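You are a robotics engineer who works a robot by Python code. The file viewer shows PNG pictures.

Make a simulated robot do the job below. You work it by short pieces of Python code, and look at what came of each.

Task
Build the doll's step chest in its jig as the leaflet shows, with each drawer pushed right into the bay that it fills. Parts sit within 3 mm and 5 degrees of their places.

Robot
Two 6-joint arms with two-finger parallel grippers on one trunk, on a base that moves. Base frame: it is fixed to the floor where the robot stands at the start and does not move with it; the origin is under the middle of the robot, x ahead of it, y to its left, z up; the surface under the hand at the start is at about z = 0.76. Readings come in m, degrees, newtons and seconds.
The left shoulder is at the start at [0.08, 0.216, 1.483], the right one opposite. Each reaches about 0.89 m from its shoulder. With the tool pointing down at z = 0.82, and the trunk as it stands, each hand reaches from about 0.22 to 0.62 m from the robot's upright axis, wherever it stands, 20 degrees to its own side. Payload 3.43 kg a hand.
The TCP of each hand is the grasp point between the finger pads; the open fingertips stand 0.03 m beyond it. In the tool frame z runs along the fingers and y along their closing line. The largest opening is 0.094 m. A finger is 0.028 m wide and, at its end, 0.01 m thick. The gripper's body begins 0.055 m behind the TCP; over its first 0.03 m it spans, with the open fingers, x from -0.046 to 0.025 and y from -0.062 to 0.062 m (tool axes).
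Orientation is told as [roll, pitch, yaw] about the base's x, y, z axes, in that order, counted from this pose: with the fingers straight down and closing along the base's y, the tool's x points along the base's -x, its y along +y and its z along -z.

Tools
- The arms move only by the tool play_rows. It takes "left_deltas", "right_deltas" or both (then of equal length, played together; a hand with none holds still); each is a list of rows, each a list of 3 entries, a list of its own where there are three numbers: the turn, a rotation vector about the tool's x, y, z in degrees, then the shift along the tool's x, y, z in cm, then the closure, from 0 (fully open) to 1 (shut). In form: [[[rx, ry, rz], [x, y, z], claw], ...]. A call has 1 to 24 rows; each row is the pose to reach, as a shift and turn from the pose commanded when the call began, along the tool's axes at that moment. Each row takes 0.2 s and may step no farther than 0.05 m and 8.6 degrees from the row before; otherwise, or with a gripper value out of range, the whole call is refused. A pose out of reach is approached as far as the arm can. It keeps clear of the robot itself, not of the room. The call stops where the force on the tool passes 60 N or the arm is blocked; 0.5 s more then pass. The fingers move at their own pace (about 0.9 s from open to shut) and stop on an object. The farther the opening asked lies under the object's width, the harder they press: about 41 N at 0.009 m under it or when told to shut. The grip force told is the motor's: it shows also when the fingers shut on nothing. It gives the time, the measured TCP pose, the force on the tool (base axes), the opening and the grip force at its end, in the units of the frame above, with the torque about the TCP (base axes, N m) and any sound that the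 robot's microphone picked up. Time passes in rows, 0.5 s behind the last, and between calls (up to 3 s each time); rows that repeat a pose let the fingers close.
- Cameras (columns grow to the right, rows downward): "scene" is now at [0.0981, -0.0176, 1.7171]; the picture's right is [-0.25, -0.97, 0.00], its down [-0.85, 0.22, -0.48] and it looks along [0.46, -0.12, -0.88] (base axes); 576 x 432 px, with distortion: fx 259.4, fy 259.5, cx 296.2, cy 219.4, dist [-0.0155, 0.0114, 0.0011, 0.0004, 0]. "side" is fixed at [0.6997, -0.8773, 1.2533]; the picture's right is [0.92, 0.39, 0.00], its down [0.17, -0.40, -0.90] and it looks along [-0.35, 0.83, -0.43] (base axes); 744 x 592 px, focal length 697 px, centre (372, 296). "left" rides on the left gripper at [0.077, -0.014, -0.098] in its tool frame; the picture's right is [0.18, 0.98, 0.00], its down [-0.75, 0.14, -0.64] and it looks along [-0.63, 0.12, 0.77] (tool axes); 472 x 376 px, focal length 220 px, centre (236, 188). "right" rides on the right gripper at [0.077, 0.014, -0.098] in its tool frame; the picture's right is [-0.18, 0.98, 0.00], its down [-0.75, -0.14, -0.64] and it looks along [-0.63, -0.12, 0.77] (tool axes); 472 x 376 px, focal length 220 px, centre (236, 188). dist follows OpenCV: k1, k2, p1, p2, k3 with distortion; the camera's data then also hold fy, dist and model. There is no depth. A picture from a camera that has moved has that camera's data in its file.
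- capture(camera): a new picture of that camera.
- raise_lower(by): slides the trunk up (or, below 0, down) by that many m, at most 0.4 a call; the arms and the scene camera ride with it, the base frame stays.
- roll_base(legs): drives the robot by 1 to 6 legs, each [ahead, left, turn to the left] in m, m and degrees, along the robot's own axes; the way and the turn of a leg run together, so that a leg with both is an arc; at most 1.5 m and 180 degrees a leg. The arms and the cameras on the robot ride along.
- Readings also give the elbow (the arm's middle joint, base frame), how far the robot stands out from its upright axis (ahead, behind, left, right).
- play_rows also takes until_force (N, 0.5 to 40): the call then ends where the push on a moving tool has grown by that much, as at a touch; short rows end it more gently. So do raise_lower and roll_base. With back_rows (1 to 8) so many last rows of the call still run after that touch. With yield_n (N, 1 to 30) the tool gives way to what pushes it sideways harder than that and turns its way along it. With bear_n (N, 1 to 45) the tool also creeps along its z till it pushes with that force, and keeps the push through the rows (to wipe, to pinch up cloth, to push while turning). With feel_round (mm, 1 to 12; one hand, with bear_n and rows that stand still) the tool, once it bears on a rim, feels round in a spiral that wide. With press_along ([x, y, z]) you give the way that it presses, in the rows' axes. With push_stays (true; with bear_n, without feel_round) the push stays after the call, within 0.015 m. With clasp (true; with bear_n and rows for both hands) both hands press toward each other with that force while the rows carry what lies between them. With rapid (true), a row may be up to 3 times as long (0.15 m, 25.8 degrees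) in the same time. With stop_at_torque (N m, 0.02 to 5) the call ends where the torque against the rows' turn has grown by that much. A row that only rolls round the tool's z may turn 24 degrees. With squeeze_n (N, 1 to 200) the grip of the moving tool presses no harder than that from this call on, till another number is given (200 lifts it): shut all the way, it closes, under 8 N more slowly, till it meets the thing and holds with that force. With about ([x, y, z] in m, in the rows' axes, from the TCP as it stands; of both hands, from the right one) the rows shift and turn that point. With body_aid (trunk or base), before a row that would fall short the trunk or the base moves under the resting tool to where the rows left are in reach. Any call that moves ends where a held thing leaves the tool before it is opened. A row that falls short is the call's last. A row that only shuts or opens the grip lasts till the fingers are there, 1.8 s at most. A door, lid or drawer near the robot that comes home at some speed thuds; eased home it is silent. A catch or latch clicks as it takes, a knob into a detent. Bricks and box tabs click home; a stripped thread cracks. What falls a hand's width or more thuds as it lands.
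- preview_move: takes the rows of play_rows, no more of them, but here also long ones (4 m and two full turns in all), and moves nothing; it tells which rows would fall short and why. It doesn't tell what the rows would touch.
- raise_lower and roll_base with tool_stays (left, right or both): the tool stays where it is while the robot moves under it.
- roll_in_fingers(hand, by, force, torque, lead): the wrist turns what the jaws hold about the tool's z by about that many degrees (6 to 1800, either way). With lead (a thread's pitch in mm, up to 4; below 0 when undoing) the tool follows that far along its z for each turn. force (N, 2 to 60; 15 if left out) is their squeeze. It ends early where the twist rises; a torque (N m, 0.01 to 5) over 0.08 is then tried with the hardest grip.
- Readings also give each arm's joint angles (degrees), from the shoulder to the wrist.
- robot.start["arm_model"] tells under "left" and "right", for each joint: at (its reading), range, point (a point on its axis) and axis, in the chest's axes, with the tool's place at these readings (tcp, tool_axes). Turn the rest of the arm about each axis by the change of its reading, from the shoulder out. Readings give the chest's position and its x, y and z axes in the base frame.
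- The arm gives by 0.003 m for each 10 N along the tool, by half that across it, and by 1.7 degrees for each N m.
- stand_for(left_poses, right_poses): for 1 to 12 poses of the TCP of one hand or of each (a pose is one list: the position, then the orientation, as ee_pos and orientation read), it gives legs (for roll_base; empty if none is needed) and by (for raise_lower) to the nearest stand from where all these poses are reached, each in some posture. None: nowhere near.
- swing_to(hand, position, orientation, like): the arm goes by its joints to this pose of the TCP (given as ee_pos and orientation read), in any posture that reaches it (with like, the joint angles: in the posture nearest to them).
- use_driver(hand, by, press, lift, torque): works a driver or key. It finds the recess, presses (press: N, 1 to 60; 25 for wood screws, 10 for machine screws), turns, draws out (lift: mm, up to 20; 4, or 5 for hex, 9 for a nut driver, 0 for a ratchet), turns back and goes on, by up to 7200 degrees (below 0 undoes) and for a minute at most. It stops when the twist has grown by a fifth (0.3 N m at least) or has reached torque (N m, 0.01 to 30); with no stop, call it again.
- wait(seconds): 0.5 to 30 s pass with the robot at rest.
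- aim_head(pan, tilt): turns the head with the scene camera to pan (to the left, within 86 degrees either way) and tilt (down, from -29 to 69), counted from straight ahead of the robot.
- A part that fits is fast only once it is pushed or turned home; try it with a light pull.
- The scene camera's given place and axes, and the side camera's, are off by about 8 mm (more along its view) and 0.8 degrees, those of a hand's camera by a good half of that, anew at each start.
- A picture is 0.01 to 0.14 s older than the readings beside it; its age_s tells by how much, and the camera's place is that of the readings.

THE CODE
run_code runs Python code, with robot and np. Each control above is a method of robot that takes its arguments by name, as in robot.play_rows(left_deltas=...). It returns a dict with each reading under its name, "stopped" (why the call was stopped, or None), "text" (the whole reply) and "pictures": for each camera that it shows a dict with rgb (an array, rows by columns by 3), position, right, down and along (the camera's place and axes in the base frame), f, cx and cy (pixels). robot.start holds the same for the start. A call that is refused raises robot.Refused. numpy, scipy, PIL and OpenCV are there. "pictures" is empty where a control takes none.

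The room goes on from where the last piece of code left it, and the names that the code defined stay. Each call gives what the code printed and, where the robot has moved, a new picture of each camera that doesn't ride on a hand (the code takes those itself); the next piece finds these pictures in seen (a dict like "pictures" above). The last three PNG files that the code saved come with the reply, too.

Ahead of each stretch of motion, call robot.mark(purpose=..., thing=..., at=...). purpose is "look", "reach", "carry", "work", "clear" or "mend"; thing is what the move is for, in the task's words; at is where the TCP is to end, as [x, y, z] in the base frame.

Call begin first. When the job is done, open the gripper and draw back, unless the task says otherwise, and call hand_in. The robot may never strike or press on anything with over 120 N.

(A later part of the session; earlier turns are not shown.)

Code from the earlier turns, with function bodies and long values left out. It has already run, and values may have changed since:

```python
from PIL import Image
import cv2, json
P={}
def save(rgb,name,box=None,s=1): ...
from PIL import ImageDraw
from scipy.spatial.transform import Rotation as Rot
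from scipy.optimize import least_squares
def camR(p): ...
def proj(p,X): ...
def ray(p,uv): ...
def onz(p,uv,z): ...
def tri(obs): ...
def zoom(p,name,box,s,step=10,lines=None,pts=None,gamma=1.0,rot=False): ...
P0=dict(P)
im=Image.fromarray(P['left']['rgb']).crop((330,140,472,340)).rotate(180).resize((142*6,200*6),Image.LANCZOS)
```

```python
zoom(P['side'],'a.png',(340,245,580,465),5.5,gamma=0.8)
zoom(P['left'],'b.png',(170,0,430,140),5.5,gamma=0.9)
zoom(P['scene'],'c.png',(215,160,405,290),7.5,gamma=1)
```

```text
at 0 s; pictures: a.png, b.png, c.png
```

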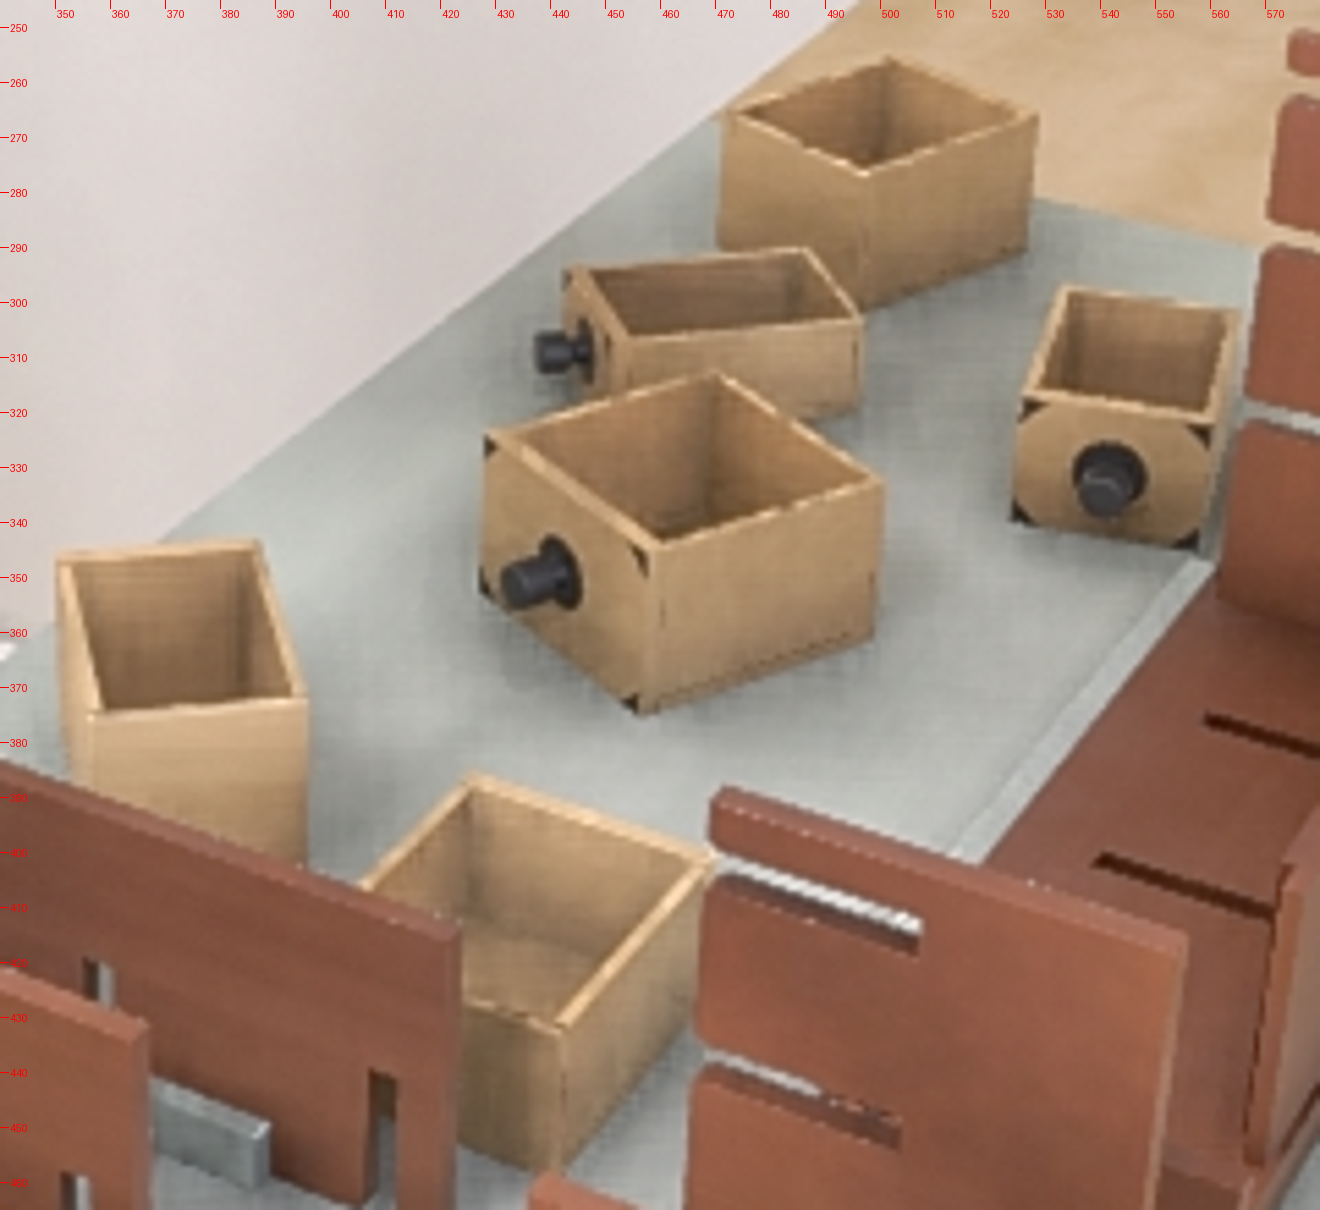

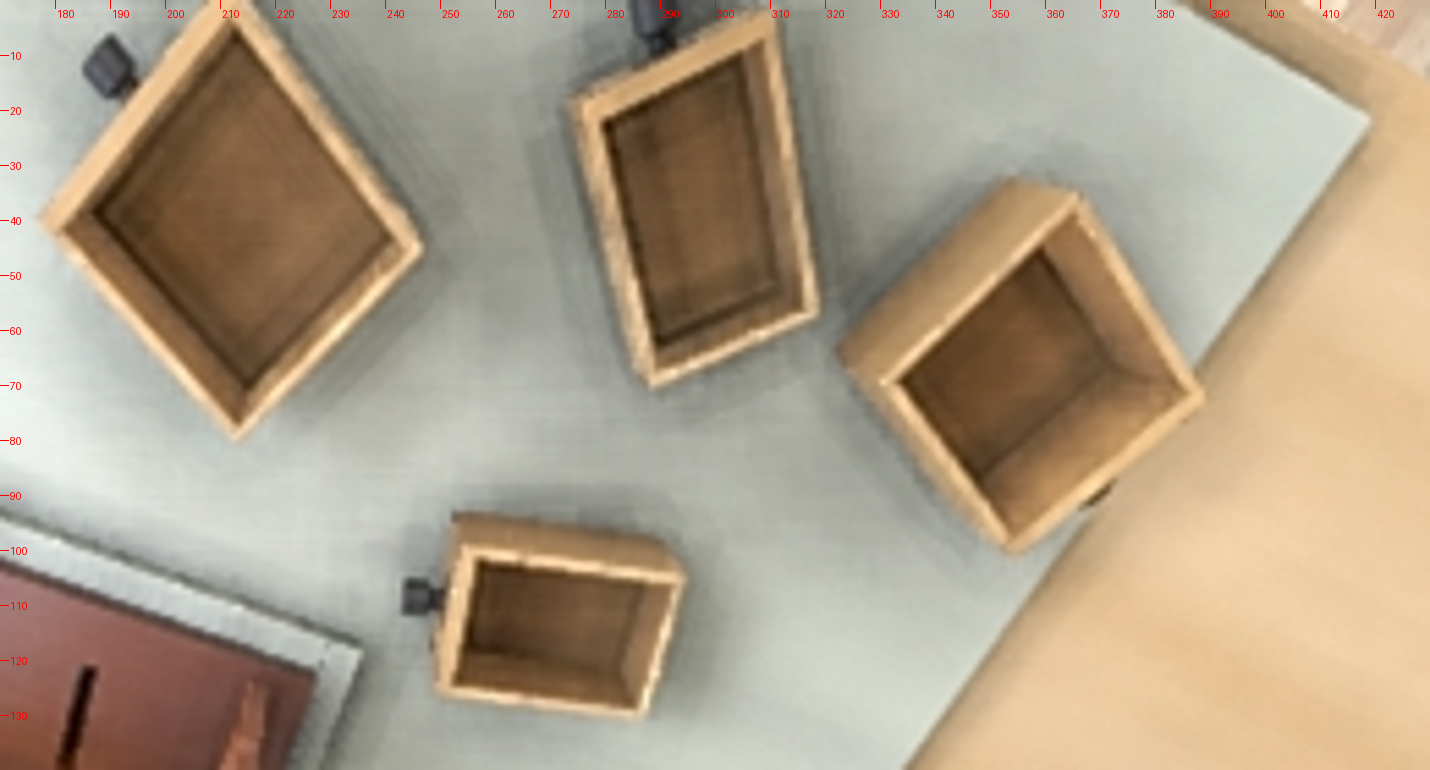

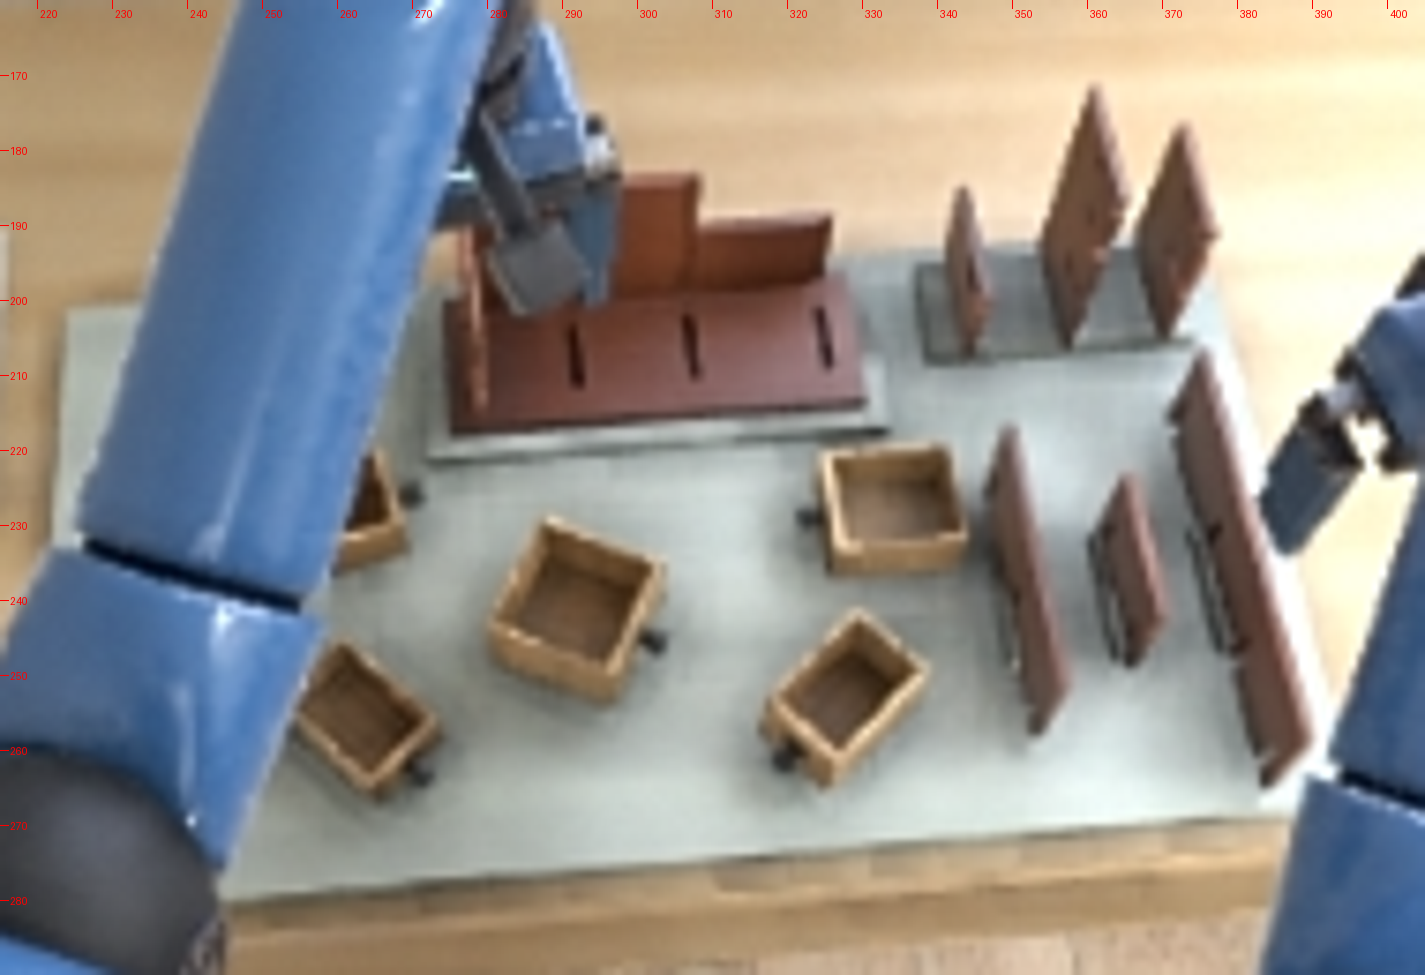

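```python
def Z(box,s): return lambda x,y:(box[0]+x/s,box[1]+y/s)
L1=Z((0,30),5.5); L2=Z((170,0),5.5); R1=Z((190,0),4.2)
S1=Z((175,360),5.5); S2=Z((400,375),6); S3=Z((500,240),5); S4=Z((340,245),5.5); C1=Z((215,160),7.5)
obs={
'baseFR':{'left':L1(512,257),'scene':C1(866,398)},
'baseFL':{'left':L1(1250,512),'scene':C1(451,430),'right':R1(1123,755)},
'm3f':{'left':L1(572,345),'scene':C1(829,368)},
'm3b':{'left':L1(573,467),'scene':C1(818,307)},
'm2f':{'left':L1(823,431),'scene':C1(696,379),'side':S3(198,805)},
'm1f':{'left':L1(1024,501),'scene':C1(579,388),'side':S3(297,678),'right':R1(936,793)},
'm1b':{'left':L1(1002,603),'scene':C1(573,326)},
'jigFL':{'left':L1(1298,485),'scene':C1(428,456),'right':R1(1152,716)},
'LtopB':{'left':L1(1090,970),'side':S3(710,118)},
'backTopR':{'left':L1(866,913),'side':S3(628,200),'right':R1(1072,1158)},
'back1R':{'left':L1(462,604),'side':S3(380,818),'scene':C1(832,214)},
'matFR':{'right':R1(51,86),'side':S1(28,708)},
'matBL':{'side':S3(910,383),'scene':C1(68,309)},
'shL_n':{'right':R1(200,148),'side':S1(205,288),'scene':C1(1305,742)},
'shL_f':{'right':R1(208,819),'side':S1(1224,730),'scene':C1(1203,348)},
'shS_n':{'right':R1(391,432),'side':S1(689,261),'scene':C1(1162,620)},
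'shS_f':{'right':R1(365,665),'side':S1(1049,398),'scene':C1(1128,476)},
'shM_n':{'right':R1(611,306),'side':S1(735,73),'scene':C1(1064,690)},
'shM_f':{'right':R1(507,738),'side':S1(1361,297),'scene':C1(1009,426)},
'uM_f':{'side':S2(226,507),'scene':C1(1213,232)},
'uM_b':{'side':S2(742,712),'scene':C1(1183,124)},
'uT_f':{'side':S2(424,85),'scene':C1(1124,203)},
'uT_b':{'side':S2(929,248),'scene':C1(1094,85)},
'uS_f':{'left':L1(143,315),'scene':C1(985,290)},
'uS_b':{'left':L1(200,563),'scene':C1(963,186),'side':S2(1000,512)},
# drawer A (big, middle)
'A1':{'left':L2(40,217),'side':S4(650,548),'scene':C1(665,562),'right':R1(1043,572)},
'A2':{'left':L2(237,441),'side':S4(886,481),'scene':C1(548,515),'right':R1(1162,647)},
'A3':{'left':L2(425,248),'side':S4(717,368),'scene':C1(488,622)},
'A4':{'side':S4(485,435),'scene':C1(613,672)},
# drawer B (near, right)
'B1':{'right':R1(1008,196),'side':S4(57,551),'scene':C1(831,755)},
'B2':{'right':R1(1049,330),'side':S4(259,539),'scene':C1(765,703)},
'B3':{'right':R1(808,484),'side':S4(308,696),'scene':C1(860,607)},
'B4':{'right':R1(752,373),'side':S4(88,713),'scene':C1(931,668)},
# drawer C (right, by jig)
'C1':{'right':R1(768,576),'side':S4(472,772),'scene':C1(832,552)},
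'C2':{'left':L1(607,166),'side':S4(716,853),'scene':C1(819,452)},
'C3':{'left':L1(326,62),'side':S4(562,1036),'scene':C1(949,443)},
# drawer D (left by jig)
'D1':{'left':L2(457,544),'side':S4(1021,396),'scene':C1(403,515)},
'D2':{'left':L2(436,694),'side':S4(1216,422),'scene':C1(384,448)},
'D3':{'left':L2(646,718),'side':S4(1243,311)},
'D4':{'left':L2(685,575),'side':S4(1063,284)},
# drawer E
'E1':{'left':L2(568,100),'side':S4(611,337),'scene':C1(438,718)},
'E2':{'left':L2(649,390),'side':S4(865,317),'scene':C1(342,642)},
'E3':{'left':L2(820,316),'side':S4(806,246)},
'E4':{'side':S4(564,269),'scene':C1(372,780)},
# drawer F
'F1':{'left':L2(879,381),'side':S4(864,177)},
'F2':{'left':L2(1013,555),'side':S4(1040,113)},
'F3':{'left':L2(1206,395),'side':S4(888,55)},
'F4':{'left':L2(1080,193),'side':S4(720,110)},
}
def adj(p,d):
    q=dict(p); R=camR(p)@Rot.from_rotvec(d[3:]).as_matrix().T
    q['right'],q['down'],q['along']=R; q['position']=np.asarray(p['position'])+d[:3]; return q
names=list(obs); cams=['scene','side','left','right']
X0=np.array([tri([(P0[c],uv) for c,uv in obs[n].items()])[0] for n in names])
sig={'scene':(.006,.008),'side':(.006,.008),'left':(.003,.005),'right':(.003,.005)}
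def res(x):
    r=[];Q={}
    for i,c in enumerate(cams):
        d=x[6*i:6*i+6];Q[c]=adj(P0[c],d); r+=list(d[:3]/sig[c][0])+list(d[3:]/sig[c][1])
    X=x[24:].reshape(-1,3)
    for n,Xi in zip(names,X):
        for c,uv in obs[n].items(): r+=list((proj(Q[c],Xi)[0]-uv)/0.5)
    return np.array(r)
s=least_squares(res,np.r_[np.zeros(24),X0.ravel()],loss='soft_l1')
Q0={c:adj(P0[c],s.x[6*i:6*i+6]) for i,c in enumerate(cams)}
print(s.x[:24].reshape(4,6)*np.array([1000]*3+[57.3]*3))
XX=dict(zip(names,s.x[24:].reshape(-1,3)))
for n in names: print(n,XX[n],{c:np.round(proj(Q0[c],XX[n])[0]-uv,1).tolist() for c,uv in obs[n].items()})
```

```text
[[ 2.1367 -2.8269 -3.2253 -0.0618 -0.2773 -0.0965]
 [ 1.1549 -9.1868 -1.5296 -0.0347  0.1578  0.1061]
 [-1.1791  0.6819  1.0189  0.089   0.0461  0.296 ]
 [ 0.3123  1.3489  0.1161 -0.1972 -0.032  -0.3195]]
baseFR [ 0.5806 -0.2896  0.7976] {'left': [-0.0, 0.0], 'scene': [-0.0, 0.0]}
baseFL [ 0.6169 -0.0666  0.8002] {'left': [-0.3, 0.4], 'scene': [0.0, -0.1], 'right': [0.1, -0.6]}
m3f [ 0.6011 -0.2745  0.8028] {'left': [0.0, -0.0], 'scene': [0.0, -0.0]}
m3b [ 0.6391 -0.28    0.8053] {'left': [0.0, -0.0], 'scene': [0.0, -0.0]}
m2f [ 0.6148 -0.203   0.8001] {'left': [0.0, -0.0], 'scene': [-0.0, -0.1], 'side': [-0.0, 0.0]}
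m1f [ 0.6262 -0.1394  0.8001] {'left': [0.2, 0.0], 'scene': [-0.1, -0.3], 'side': [-0.1, -0.2], 'right': [-0.4, -0.1]}
m1b [ 0.6725 -0.1479  0.7864] {'left': [-0.0, 0.0], 'scene': [-0.0, 0.0]}
jigFL [ 0.6084 -0.0514  0.7894] {'left': [0.1, -0.0], 'scene': [0.1, 0.4], 'right': [-0.0, 0.2]}
LtopB [ 0.6957 -0.0944  0.9404] {'left': [-0.0, -0.1], 'side': [0.1, -0.0]}
backTopR [ 0.683  -0.1548  0.9423] {'left': [-0.2, -0.4], 'side': [0.1, 0.5], 'right': [0.7, 0.5]}
back1R [ 0.66   -0.2891  0.863 ] {'left': [0.1, 0.6], 'side': [-0.3, 0.1], 'scene': [0.1, -0.2]}
matFR [ 0.3081 -0.4598  0.7747] {'right': [-0.2, -0.1], 'side': [0.2, -0.0]}
matBL [0.7612 0.1275 0.7797] {'side': [-0.0, 0.0], 'scene': [-0.0, -0.1]}
shL_n [ 0.3254 -0.4178  0.8446] {'right': [0.3, 0.2], 'side': [-0.3, 0.1], 'scene': [0.1, 0.1]}
shL_f [ 0.5395 -0.4559  0.8462] {'right': [-0.4, -0.3], 'side': [0.2, -0.1], 'scene': [0.0, 0.1]}
shS_n [ 0.4027 -0.3761  0.8447] {'right': [0.0, -0.0], 'side': [-0.1, 0.0], 'scene': [-0.2, -0.4]}
shS_f [ 0.4807 -0.3893  0.8456] {'right': [0.1, 0.0], 'side': [-0.1, 0.0], 'scene': [-0.2, -0.4]}
shM_n [ 0.3804 -0.3163  0.8452] {'right': [0.2, 0.2], 'side': [-0.4, 0.2], 'scene': [-0.3, -0.4]}
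shM_f [ 0.5212 -0.3409  0.8465] {'right': [-0.1, -0.1], 'side': [0.0, -0.1], 'scene': [-0.0, -0.0]}
uM_f [ 0.5752 -0.4629  0.8976] {'side': [0.1, -0.0], 'scene': [0.3, 0.4]}
uM_b [ 0.6457 -0.4749  0.8971] {'side': [-0.0, 0.0], 'scene': [-0.0, -0.0]}
uT_f [ 0.5842 -0.4079  0.9323] {'side': [-0.0, 0.0], 'scene': [-0.1, -0.1]}
uT_b [ 0.6551 -0.4206  0.9331] {'side': [0.0, -0.0], 'scene': [0.1, 0.2]}
uS_f [ 0.5919 -0.3515  0.858 ] {'left': [-0.1, 0.1], 'scene': [-0.0, 0.9]}
uS_b [ 0.6649 -0.3669  0.8535] {'left': [0.0, -0.2], 'scene': [0.2, 0.0], 'side': [0.1, -0.0]}
A1 [ 0.502  -0.1533  0.8225] {'left': [-0.1, 0.4], 'side': [-0.5, 0.1], 'scene': [-0.1, -0.0], 'right': [0.1, -0.0]}
A2 [ 0.5435 -0.0991  0.8219] {'left': [0.1, -0.1], 'side': [-0.0, -0.4], 'scene': [-1.0, 0.1], 'right': [-0.6, -0.0]}
A3 [ 0.4907 -0.0582  0.8213] {'left': [-0.1, 0.4], 'side': [-0.4, -0.0], 'scene': [-0.3, 0.6]}
A4 [ 0.4501 -0.1139  0.8214] {'side': [0.1, -0.0], 'scene': [0.2, 0.2]}
B1 [ 0.3795 -0.2051  0.8218] {'right': [0.1, 0.1], 'side': [0.0, 0.1], 'scene': [0.6, 0.9]}
B2 [ 0.4185 -0.1804  0.8207] {'right': [-0.0, -0.0], 'side': [-0.1, 0.0], 'scene': [-0.3, -0.3]}
B3 [ 0.4539 -0.2403  0.8219] {'right': [-0.1, 0.0], 'side': [-0.1, -0.1], 'scene': [-0.4, 0.0]}
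B4 [ 0.4141 -0.2648  0.8221] {'right': [-0.0, -0.0], 'side': [-0.0, -0.0], 'scene': [-0.2, -0.1]}
C1 [ 0.4913 -0.2413  0.8129] {'right': [0.0, -0.3], 'side': [0.1, -0.0], 'scene': [0.3, -0.4]}
C2 [ 0.5466 -0.2511  0.8135] {'left': [-0.0, -0.2], 'side': [0.2, -0.0], 'scene': [0.2, 0.1]}
C3 [ 0.536  -0.3186  0.8118] {'left': [-0.1, -0.2], 'side': [0.2, 0.0], 'scene': [-0.2, 0.0]}
D1 [ 0.5615 -0.0321  0.8152] {'left': [0.1, 0.2], 'side': [-0.0, -0.0], 'scene': [0.5, 0.7]}
D2 [ 0.608  -0.028   0.8154] {'left': [-0.1, 0.0], 'side': [-0.2, 0.1], 'scene': [-0.4, -0.3]}
D3 [0.6039 0.0415 0.8134] {'left': [-0.0, -0.1], 'side': [0.1, -0.0]}
D4 [0.5578 0.0376 0.8141] {'left': [0.0, 0.2], 'side': [-0.1, 0.0]}
E1 [ 0.4553 -0.0293  0.8095] {'left': [0.3, 0.1], 'side': [-0.2, 0.1], 'scene': [1.0, -0.6]}
E2 [0.5124 0.0116 0.8076] {'left': [0.1, -0.3], 'side': [0.1, 0.1], 'scene': [0.1, -1.5]}
E3 [0.4867 0.051  0.8065] {'left': [-0.0, -0.3], 'side': [0.4, -0.0]}
E4 [0.43   0.0119 0.8063] {'side': [0.2, -0.1], 'scene': [0.3, 0.5]}
F1 [0.4968 0.0677 0.8219] {'left': [0.0, 0.0], 'side': [-0.0, 0.0]}
F2 [0.5322 0.1265 0.8234] {'left': [0.0, 0.4], 'side': [-0.4, 0.1]}
F3 [0.483  0.1549 0.8229] {'left': [-0.0, -0.4], 'side': [0.4, -0.1]}
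F4 [0.4487 0.0968 0.8224] {'left': [-0.0, -0.3], 'side': [0.5, -0.0]}
at 0 s; pictures: none, as the robot has not moved
```

```python
AM=robot.start['arm_model']
R0=np.diag([-1.,1,-1])
def ori2R(o): return Rot.from_euler('xyz',o,degrees=True).as_matrix()@R0
def R2ori(R): return Rot.from_matrix(R@R0.T).as_euler('xyz',degrees=True)
def fk(h,q,chest=(0.0006,0.0003,1.4833),full=False):
    m=AM[h]; R=np.eye(3); t=np.zeros(3); pts=[]
    for i in range(7):
        a=np.array(m['axis'][i]); p=np.array(m['point'][i])
        pts.append(R@p+t+chest)
        if i==2: continue
        Ri=Rot.from_rotvec(a/np.linalg.norm(a)*np.radians(q[i]-m['at'][i])).as_matrix()
        t=R@(p-Ri@p)+t; R=R@Ri
    P_=R@np.array(m['tcp'])+t+chest; RR=R@np.array(m['tool_axes']).T
    return (P_,RR,pts) if full else (P_,RR)
def ik(h,pos,R,q0,chest):
    idx=[0,1,3,4,5,6]; q0=np.array(q0,float)
    def f(x):
        q=q0.copy(); q[idx]=x; p,RR=fk(h,q,chest)
        return np.r_[(p-pos)*1000,Rot.from_matrix(RR@R.T).as_rotvec()*200]
    s=least_squares(f,q0[idx],method='lm'); q=q0.copy(); q[idx]=s.x
    return q,np.linalg.norm(s.fun)
TH=np.radians(-9.6)
def JR(th=None):
    return Rot.from_euler('z',TH if th is None else th).as_matrix()
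def J(u,v,z): return JR()@np.array([u,v,z])
def toJ(X): return np.asarray(X)@JR()
def handR(head,pitch=0):  # heading (deg, base), pitch: fingers swing from down toward the heading
    return Rot.from_euler('z',head,degrees=True).as_matrix()@Rot.from_euler('y',-pitch,degrees=True).as_matrix()@R0
Rshelf=JR()@np.array([[0,1,0],[0,0,1],[1,0,0]]).T
for n in names: print(n,toJ(XX[n]))
tests={'tallpick':(J(.68,-.305,.93),handR(-9.6)),'tallhigh':(J(.68,-.305,1.03),handR(-9.6)),'medpick':(J(.68,-.36,.895),handR(-9.6)),'smallpick':(J(.68,-.25,.855),handR(-9.6)),
'm1':(J(.66,-.033,.94),handR(-9.6)),'m1h':(J(.66,-.033,1.0),handR(-9.6)),'m3':(J(.66,-.17,.865),handR(-9.6)),
'shL':(J(.48,-.358,.85),handR(-9.6)),'shLh':(J(.48,-.358,.95),handR(-9.6)),'sh1a':(J(.54,-.06,.852),Rshelf),'sh1b':(J(.62,-.06,.852),Rshelf),'sh3':(J(.62,-.005,.935),Rshelf),'sh3a':(J(.54,-.005,.935),Rshelf)}
for dz in (0,-.08,-.13,-.18):
    print('dz',dz)
    for k,(p,R) in tests.items():
        q0=AM['right']['at'] if not k.startswith('sh') or k.startswith('shL') else [0,0,0,80,0,20,90]
        q,e=ik('right',p,R,q0,np.array([0.0006,0.0003,1.4833+dz])); print('  ',k,np.round(q),round(e,1))
```

```text
baseFR [ 0.6208 -0.1887  0.7976]
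baseFL [0.6194 0.0373 0.8002]
m3f [ 0.6385 -0.1704  0.8028]
m3b [ 0.6768 -0.1695  0.8053]
m2f [ 0.6401 -0.0976  0.8001]
m1f [ 0.6407 -0.033   0.8001]
m1b [ 0.6878 -0.0336  0.7864]
jigFL [0.6084 0.0508 0.7894]
LtopB [0.7017 0.0229 0.9404]
backTopR [ 0.6992 -0.0387  0.9423]
back1R [ 0.699 -0.175  0.863]
matFR [ 0.3805 -0.402   0.7747]
matBL [0.7292 0.2526 0.7797]
shL_n [ 0.3905 -0.3577  0.8446]
shL_f [ 0.608  -0.3596  0.8462]
shS_n [ 0.4598 -0.3036  0.8447]
shS_f [ 0.5389 -0.3037  0.8456]
shM_n [ 0.4279 -0.2485  0.8452]
shM_f [ 0.5707 -0.2492  0.8465]
uM_f [ 0.6444 -0.3605  0.8976]
uM_b [ 0.7159 -0.3605  0.8971]
uT_f [ 0.6441 -0.3048  0.9323]
uT_b [ 0.7161 -0.3055  0.9331]
uS_f [ 0.6422 -0.2479  0.858 ]
uS_b [ 0.7168 -0.2508  0.8535]
A1 [ 0.5206 -0.0675  0.8225]
A2 [ 0.5524 -0.0071  0.8219]
A3 [0.4936 0.0244 0.8213]
A4 [ 0.4628 -0.0372  0.8214]
B1 [ 0.4084 -0.1389  0.8218]
B2 [ 0.4427 -0.1081  0.8207]
B3 [ 0.4876 -0.1612  0.8219]
B4 [ 0.4525 -0.1921  0.8221]
C1 [ 0.5247 -0.156   0.8129]
C2 [ 0.5809 -0.1565  0.8135]
C3 [ 0.5816 -0.2247  0.8118]
D1 [0.559  0.062  0.8152]
D2 [0.6042 0.0738 0.8154]
D3 [0.5886 0.1416 0.8134]
D4 [0.5438 0.1301 0.8141]
E1 [0.4538 0.047  0.8095]
E2 [0.5032 0.0969 0.8076]
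E3 [0.4714 0.1314 0.8065]
E4 [0.422  0.0834 0.8063]
F1 [0.4786 0.1496 0.8219]
F2 [0.5037 0.2134 0.8234]
F3 [0.4505 0.2333 0.8229]
F4 [0.4263 0.1703 0.8224]
dz 0
   tallpick [ 20.  43.   0.  34.   0. -77. -11.] 0.0
   tallhigh [ 20.  39.   0.  60.   0. -99. -11.] 0.0
   medpick [ 26.  51.   0.  12.   0. -61. -16.] 13.5
   smallpick [ 15.  47.   0.  12.   0. -56.  -5.] 18.7
   m1 [ -7.  40.   0.  41.   0. -81.  17.] 0.0
   m1h [ -7.  38.   0.  57.   0. -94.  17.] 0.0
   m3 [  7.  47.   0.  12.   0. -59.   3.] 0.6
   shL [ 33.   8.   0.  75.   0. -83. -24.] 0.0
   shLh [  33.    7.    0.   95.    0. -101.  -24.] 0.0
   sh1a [-23.  14.   0.  19.  37.  63.  71.] 0.0
   sh1b [-15.  22.   0.  12.  29.  55.  74.] 21.2
   sh3 [-23.  11.   0.  46.  50.  45.  49.] 0.0
   sh3a [-32.  -1.   0.  62.  61.  49.  40.] 0.0
dz -0.08
   tallpick [ 20.  39.   0.  56.   0. -95. -11.] 0.0
   tallhigh [  20.   41.    0.   70.    0. -111.  -11.] 0.0
   medpick [ 26.  43.   0.  42.   0. -85. -16.] 0.0
   smallpick [ 15.  40.   0.  41.   0. -81.  -5.] 0.0
   m1 [ -7.  38.   0.  60.   0. -98.  17.] 0.0
   m1h [  -7.   39.    0.   69.    0. -108.   17.] 0.0
   m3 [  7.  33.   0.  54.   0. -87.   3.] 0.0
   shL [ 33.   7.   0.  91.   0. -98. -24.] 0.0
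   shLh [  33.    9.    0.  106.    0. -115.  -24.] 0.0
   sh1a [-23.  -6.   0.  67.  52.  42.  46.] 0.0
   sh1b [-15.   6.   0.  52.  42.  39.  55.] 0.0
   sh3 [-23.   3.   0.  74.  71.  35.  23.] 0.0
   sh3a [-32.  -7.   0.  85.  76.  43.  18.] 0.0
dz -0.13
   tallpick [  20.   39.    0.   64.    0. -104.  -11.] 0.0
   tallhigh [  20.   44.    0.   74.    0. -118.  -11.] 0.0
   medpick [ 26.  42.   0.  54.   0. -95. -16.] 0.0
   smallpick [ 15.  37.   0.  54.   0. -92.  -5.] 0.0
   m1 [  -7.   38.    0.   68.    0. -106.   17.] 0.0
   m1h [  -7.   41.    0.   74.    0. -115.   17.] 0.0
   m3 [  7.  33.   0.  64.   0. -97.   3.] 0.0
   shL [  33.    7.    0.   99.    0. -107.  -24.] 0.0
   shLh [  33.   12.    0.  112.    0. -124.  -24.] 0.0
   sh1a [-23. -10.   0.  81.  63.  37.  33.] 0.0
   sh1b [-15.   1.   0.  70.  55.  31.  40.] 0.0
   sh3 [-23.   1.   0.  86.  85.  33.   7.] 0.0
   sh3a [-32.  -9.   0.  96.  86.  41.   5.] 0.0
dz -0.18
   tallpick [  20.   41.    0.   70.    0. -111.  -11.] 0.0
   tallhigh [  20.   47.    0.   77.    0. -124.  -11.] 0.0
   medpick [  26.   42.    0.   62.    0. -104.  -16.] 0.0
   smallpick [  15.   37.    0.   64.    0. -101.   -5.] 0.0
   m1 [  -7.   41.    0.   73.    0. -114.   17.] 0.0
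   m1h [  -7.   44.    0.   77.    0. -122.   17.] 0.0
   m3 [   7.   33.    0.   72.    0. -105.    3.] 0.0
   shL [  33.    9.    0.  106.    0. -115.  -24.] 0.0
   shLh [  33.   17.    0.  116.    0. -133.  -24.] 0.0
   sh1a [-23. -13.   0.  93.  75.  34.  18.] 0.0
   sh1b [-15.  -2.   0.  83.  71.  26.  21.] 0.0
   sh3 [-23.   0.   0.  95.  99.  33. -10.] 0.0
   sh3a [-32. -10.   0. 106.  96.  42.  -9.] 0.0
at 0 s; pictures: none, as the robot has not moved
```

```python
def boxedges(lo,hi,R=np.eye(3),t=np.zeros(3)):
    c=np.array([[x,y,z] for x in (lo[0],hi[0]) for y in (lo[1],hi[1]) for z in (lo[2],hi[2])])@R.T+t
    return [c[[i,j]] for i in range(8) for j in range(i+1,8) if bin(i^j).count('1')==1]
st=robot.start
Rr=ori2R(st['right_orientation']); pr=np.array(st['right_ee_pos'])
def circ(r,z,R,t,n=32,c=(0,0)): return np.array([[c[0]+r*np.cos(a),c[1]+r*np.sin(a),z] for a in np.linspace(0,2*np.pi,n)])@R.T+t
Ls=boxedges((-.014,.047,0),(.014,.057,.03),Rr,pr)+boxedges((-.014,-.057,0),(.014,-.047,.03),Rr,pr)+[(e,(255,255,0)) for e in boxedges((-.046,-.062,-.085),(.025,.062,-.055),Rr,pr)]
Ls+=[(circ(.045,-.135,Rr,pr),(255,0,255)),(circ(.05,-.205,Rr,pr),(255,0,255))]
zoom(Q0['side'],'a.png',(100,0,330,340),4,lines=Ls,gamma=.7)
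zoom(Q0['side'],'b.png',(100,0,330,340),4,gamma=.7)
Rl=ori2R(st['left_orientation']); pl=np.array(st['left_ee_pos'])
Ls=boxedges((-.014,.047,0),(.014,.057,.03),Rl,pl)+boxedges((-.014,-.057,0),(.014,-.047,.03),Rl,pl)+[(e,(255,255,0)) for e in boxedges((-.046,-.062,-.085),(.025,.062,-.055),Rl,pl)]
zoom(Q0['side'],'c.png',(410,0,590,170),6,lines=Ls,gamma=.7)
```

```text
at 0 s; pictures: a.png, b.png, c.png
```

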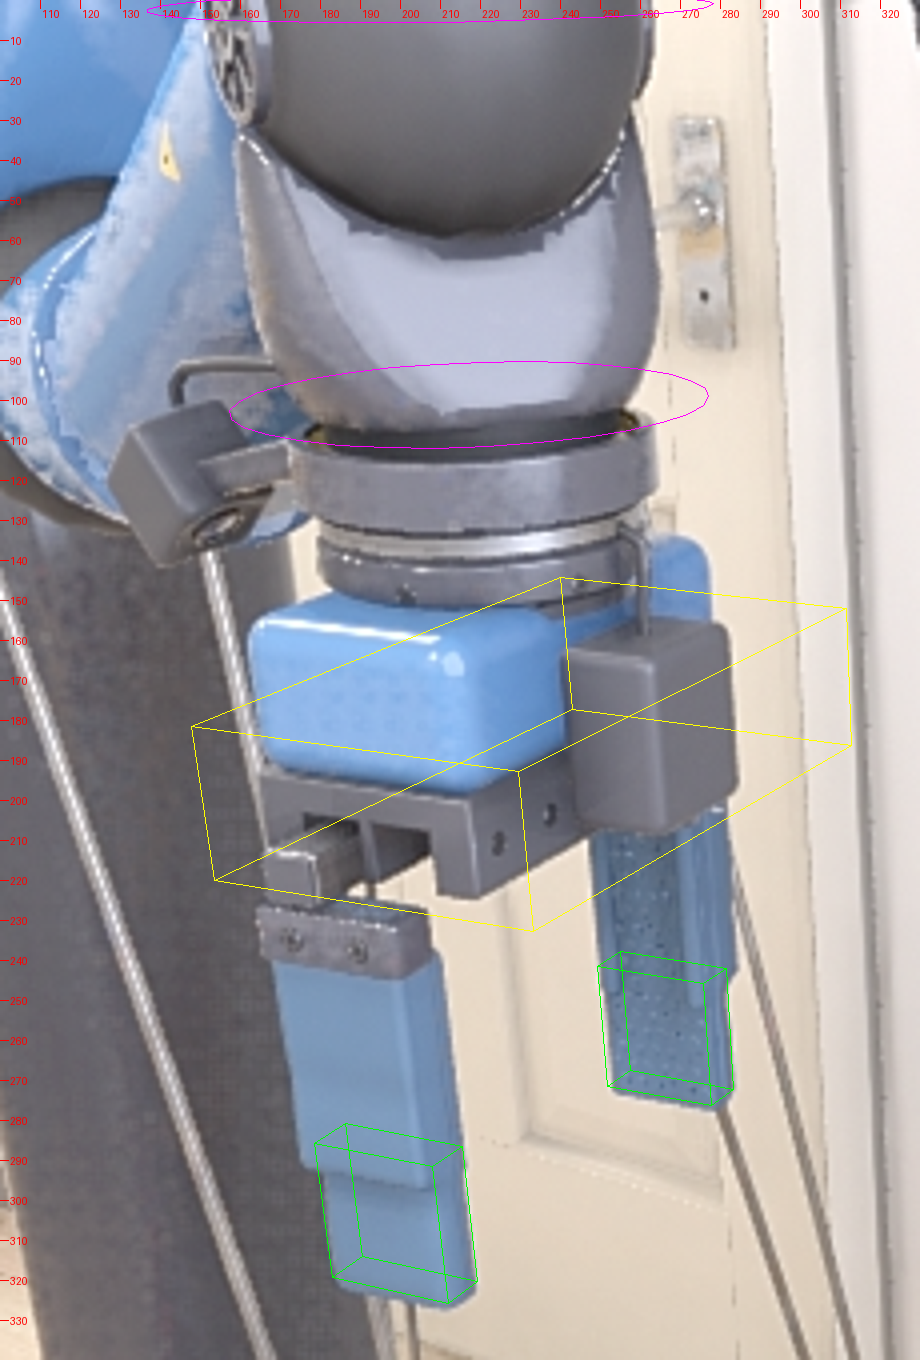

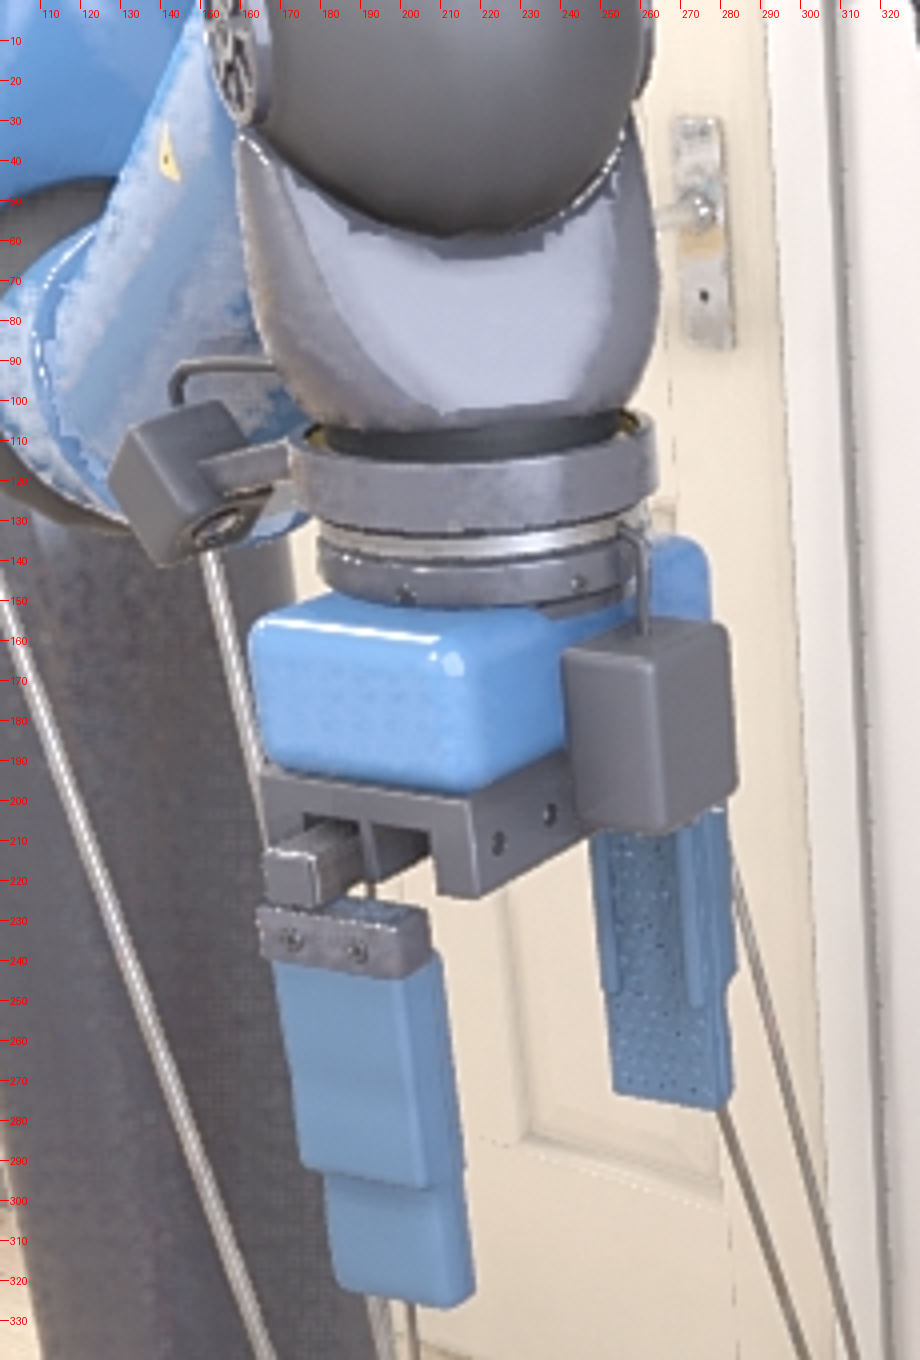

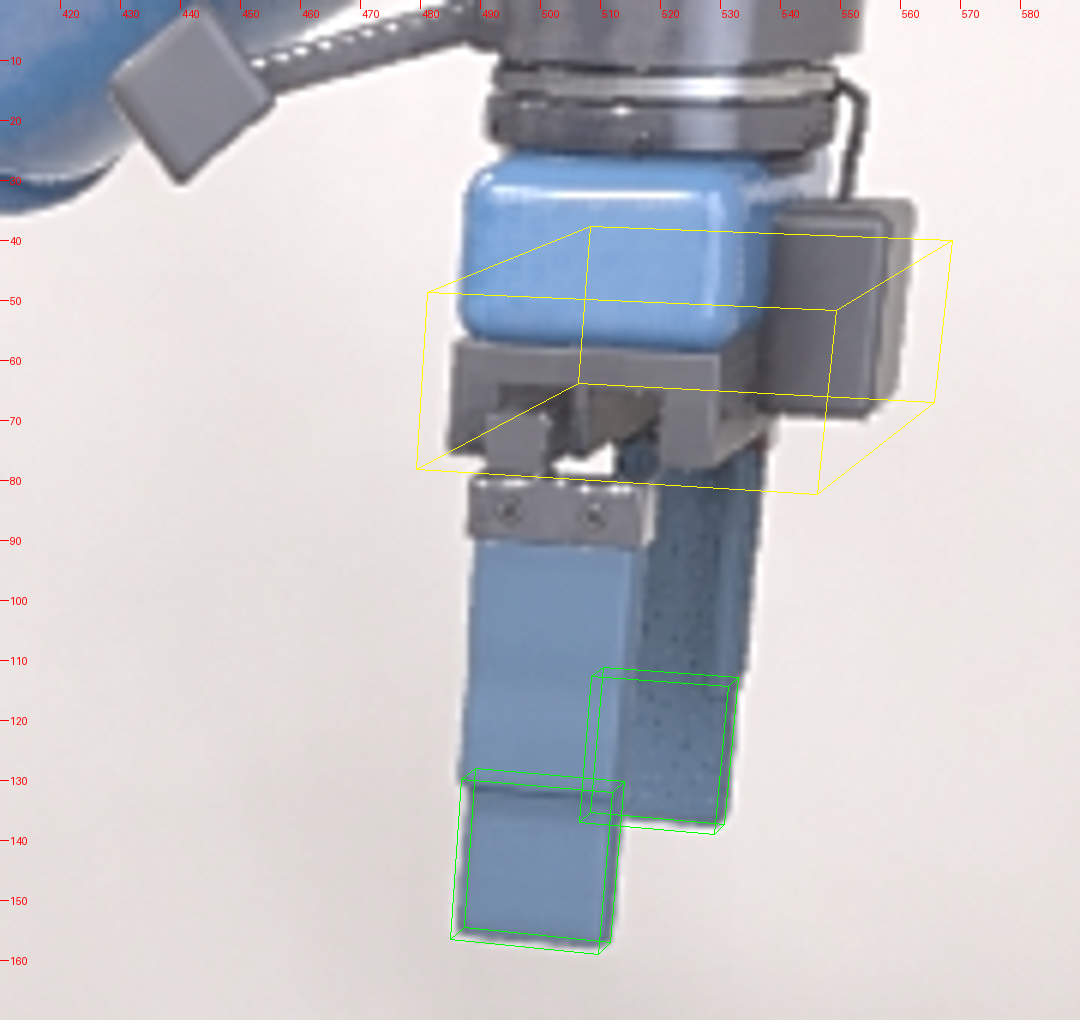

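```python
import time
def chest(dz): return np.array([0.0006,0.0003,1.4833+dz])
def ikbest(h,p,R,dz):
    best=None
    for q7 in (-90,0,90):
      for q5 in (-40,40):
        q0=np.array(AM[h]['at']); q0[6]=q7; q0[4]=q5; q0[5]=-70; q0[3]=60
        q,e=ik(h,p,R,q0,chest(dz)); q=(q+180)%360-180
        rg=np.array(AM[h]['range']); ok=np.all((q>=rg[:,0]-.01)&(q<=rg[:,1]+.01))
        sc=e+(0 if ok else 100)+abs(q[4])*1e-3
        if best is None or sc<best[0]: best=(sc,q,e,ok)
    return np.round(best[1]),round(best[2],1),best[3]
Afront=np.array([0.476,-0.1336,0]); hA=53
for dz in (-.075,-.12,-.16):
  for pit in (10,20,30):
    d=np.array([np.cos(np.radians(hA)),np.sin(np.radians(hA)),0])
    print(dz,pit,'pick',ikbest('left',Afront+d*0.0+[0,0,.825],handR(hA,pit),dz),'ins',ikbest('left',J(.60,-.134,.85),handR(-9.6,pit),dz))
```

```text
-0.075 10 pick (array([-45.,  33.,   0.,  46., -10., -81., 100.]), np.float64(0.0), np.True_) ins (array([-44.,  54.,   0.,  12.,  -7., -52.,  38.]), np.float64(34.1), np.True_)
-0.075 20 pick (array([-49.,  35.,   0.,  40., -20., -80., 106.]), np.float64(0.0), np.True_) ins (array([-46.,  52.,   0.,  12., -15., -47.,  45.]), np.float64(19.4), np.True_)
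-0.075 30 pick (array([-52.,  42.,   0.,  25., -30., -77., 115.]), np.float64(0.0), np.True_) ins (array([-48.,  51.,   0.,  12., -27., -41.,  55.]), np.float64(8.4), np.True_)
-0.12 10 pick (array([-45.,  30.,   0.,  59., -10., -90.,  98.]), np.float64(0.0), np.True_) ins (array([-44.,  57.,   0.,  12.,  -6., -59.,  37.]), np.float64(17.1), np.True_)
-0.12 20 pick (array([-49.,  32.,   0.,  54., -20., -90., 103.]), np.float64(0.0), np.True_) ins (array([-46.,  56.,   0.,  12., -15., -53.,  44.]), np.float64(1.1), np.True_)
-0.12 30 pick (array([-52.,  35.,   0.,  46., -29., -90., 108.]), np.float64(0.0), np.True_) ins (array([-48.,  43.,   0.,  36., -22., -57.,  47.]), np.float64(0.0), np.True_)
-0.16 10 pick (array([-45.,  30.,   0.,  67., -10., -98.,  97.]), np.float64(0.0), np.True_) ins (array([-44.,  61.,   0.,  12.,  -6., -64.,  37.]), np.float64(4.1), np.True_)
-0.16 20 pick (array([-49.,  31.,   0.,  63., -20., -98., 100.]), np.float64(0.0), np.True_) ins (array([-46.,  48.,   0.,  38., -13., -69.,  39.]), np.float64(0.0), np.True_)
-0.16 30 pick (array([-52.,  33.,   0.,  57., -29., -98., 103.]), np.float64(0.0), np.True_) ins (array([-48.,  40.,   0.,  48., -20., -66.,  43.]), np.float64(0.0), np.True_)
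at 0 s; pictures: none, as the robot has not moved
```

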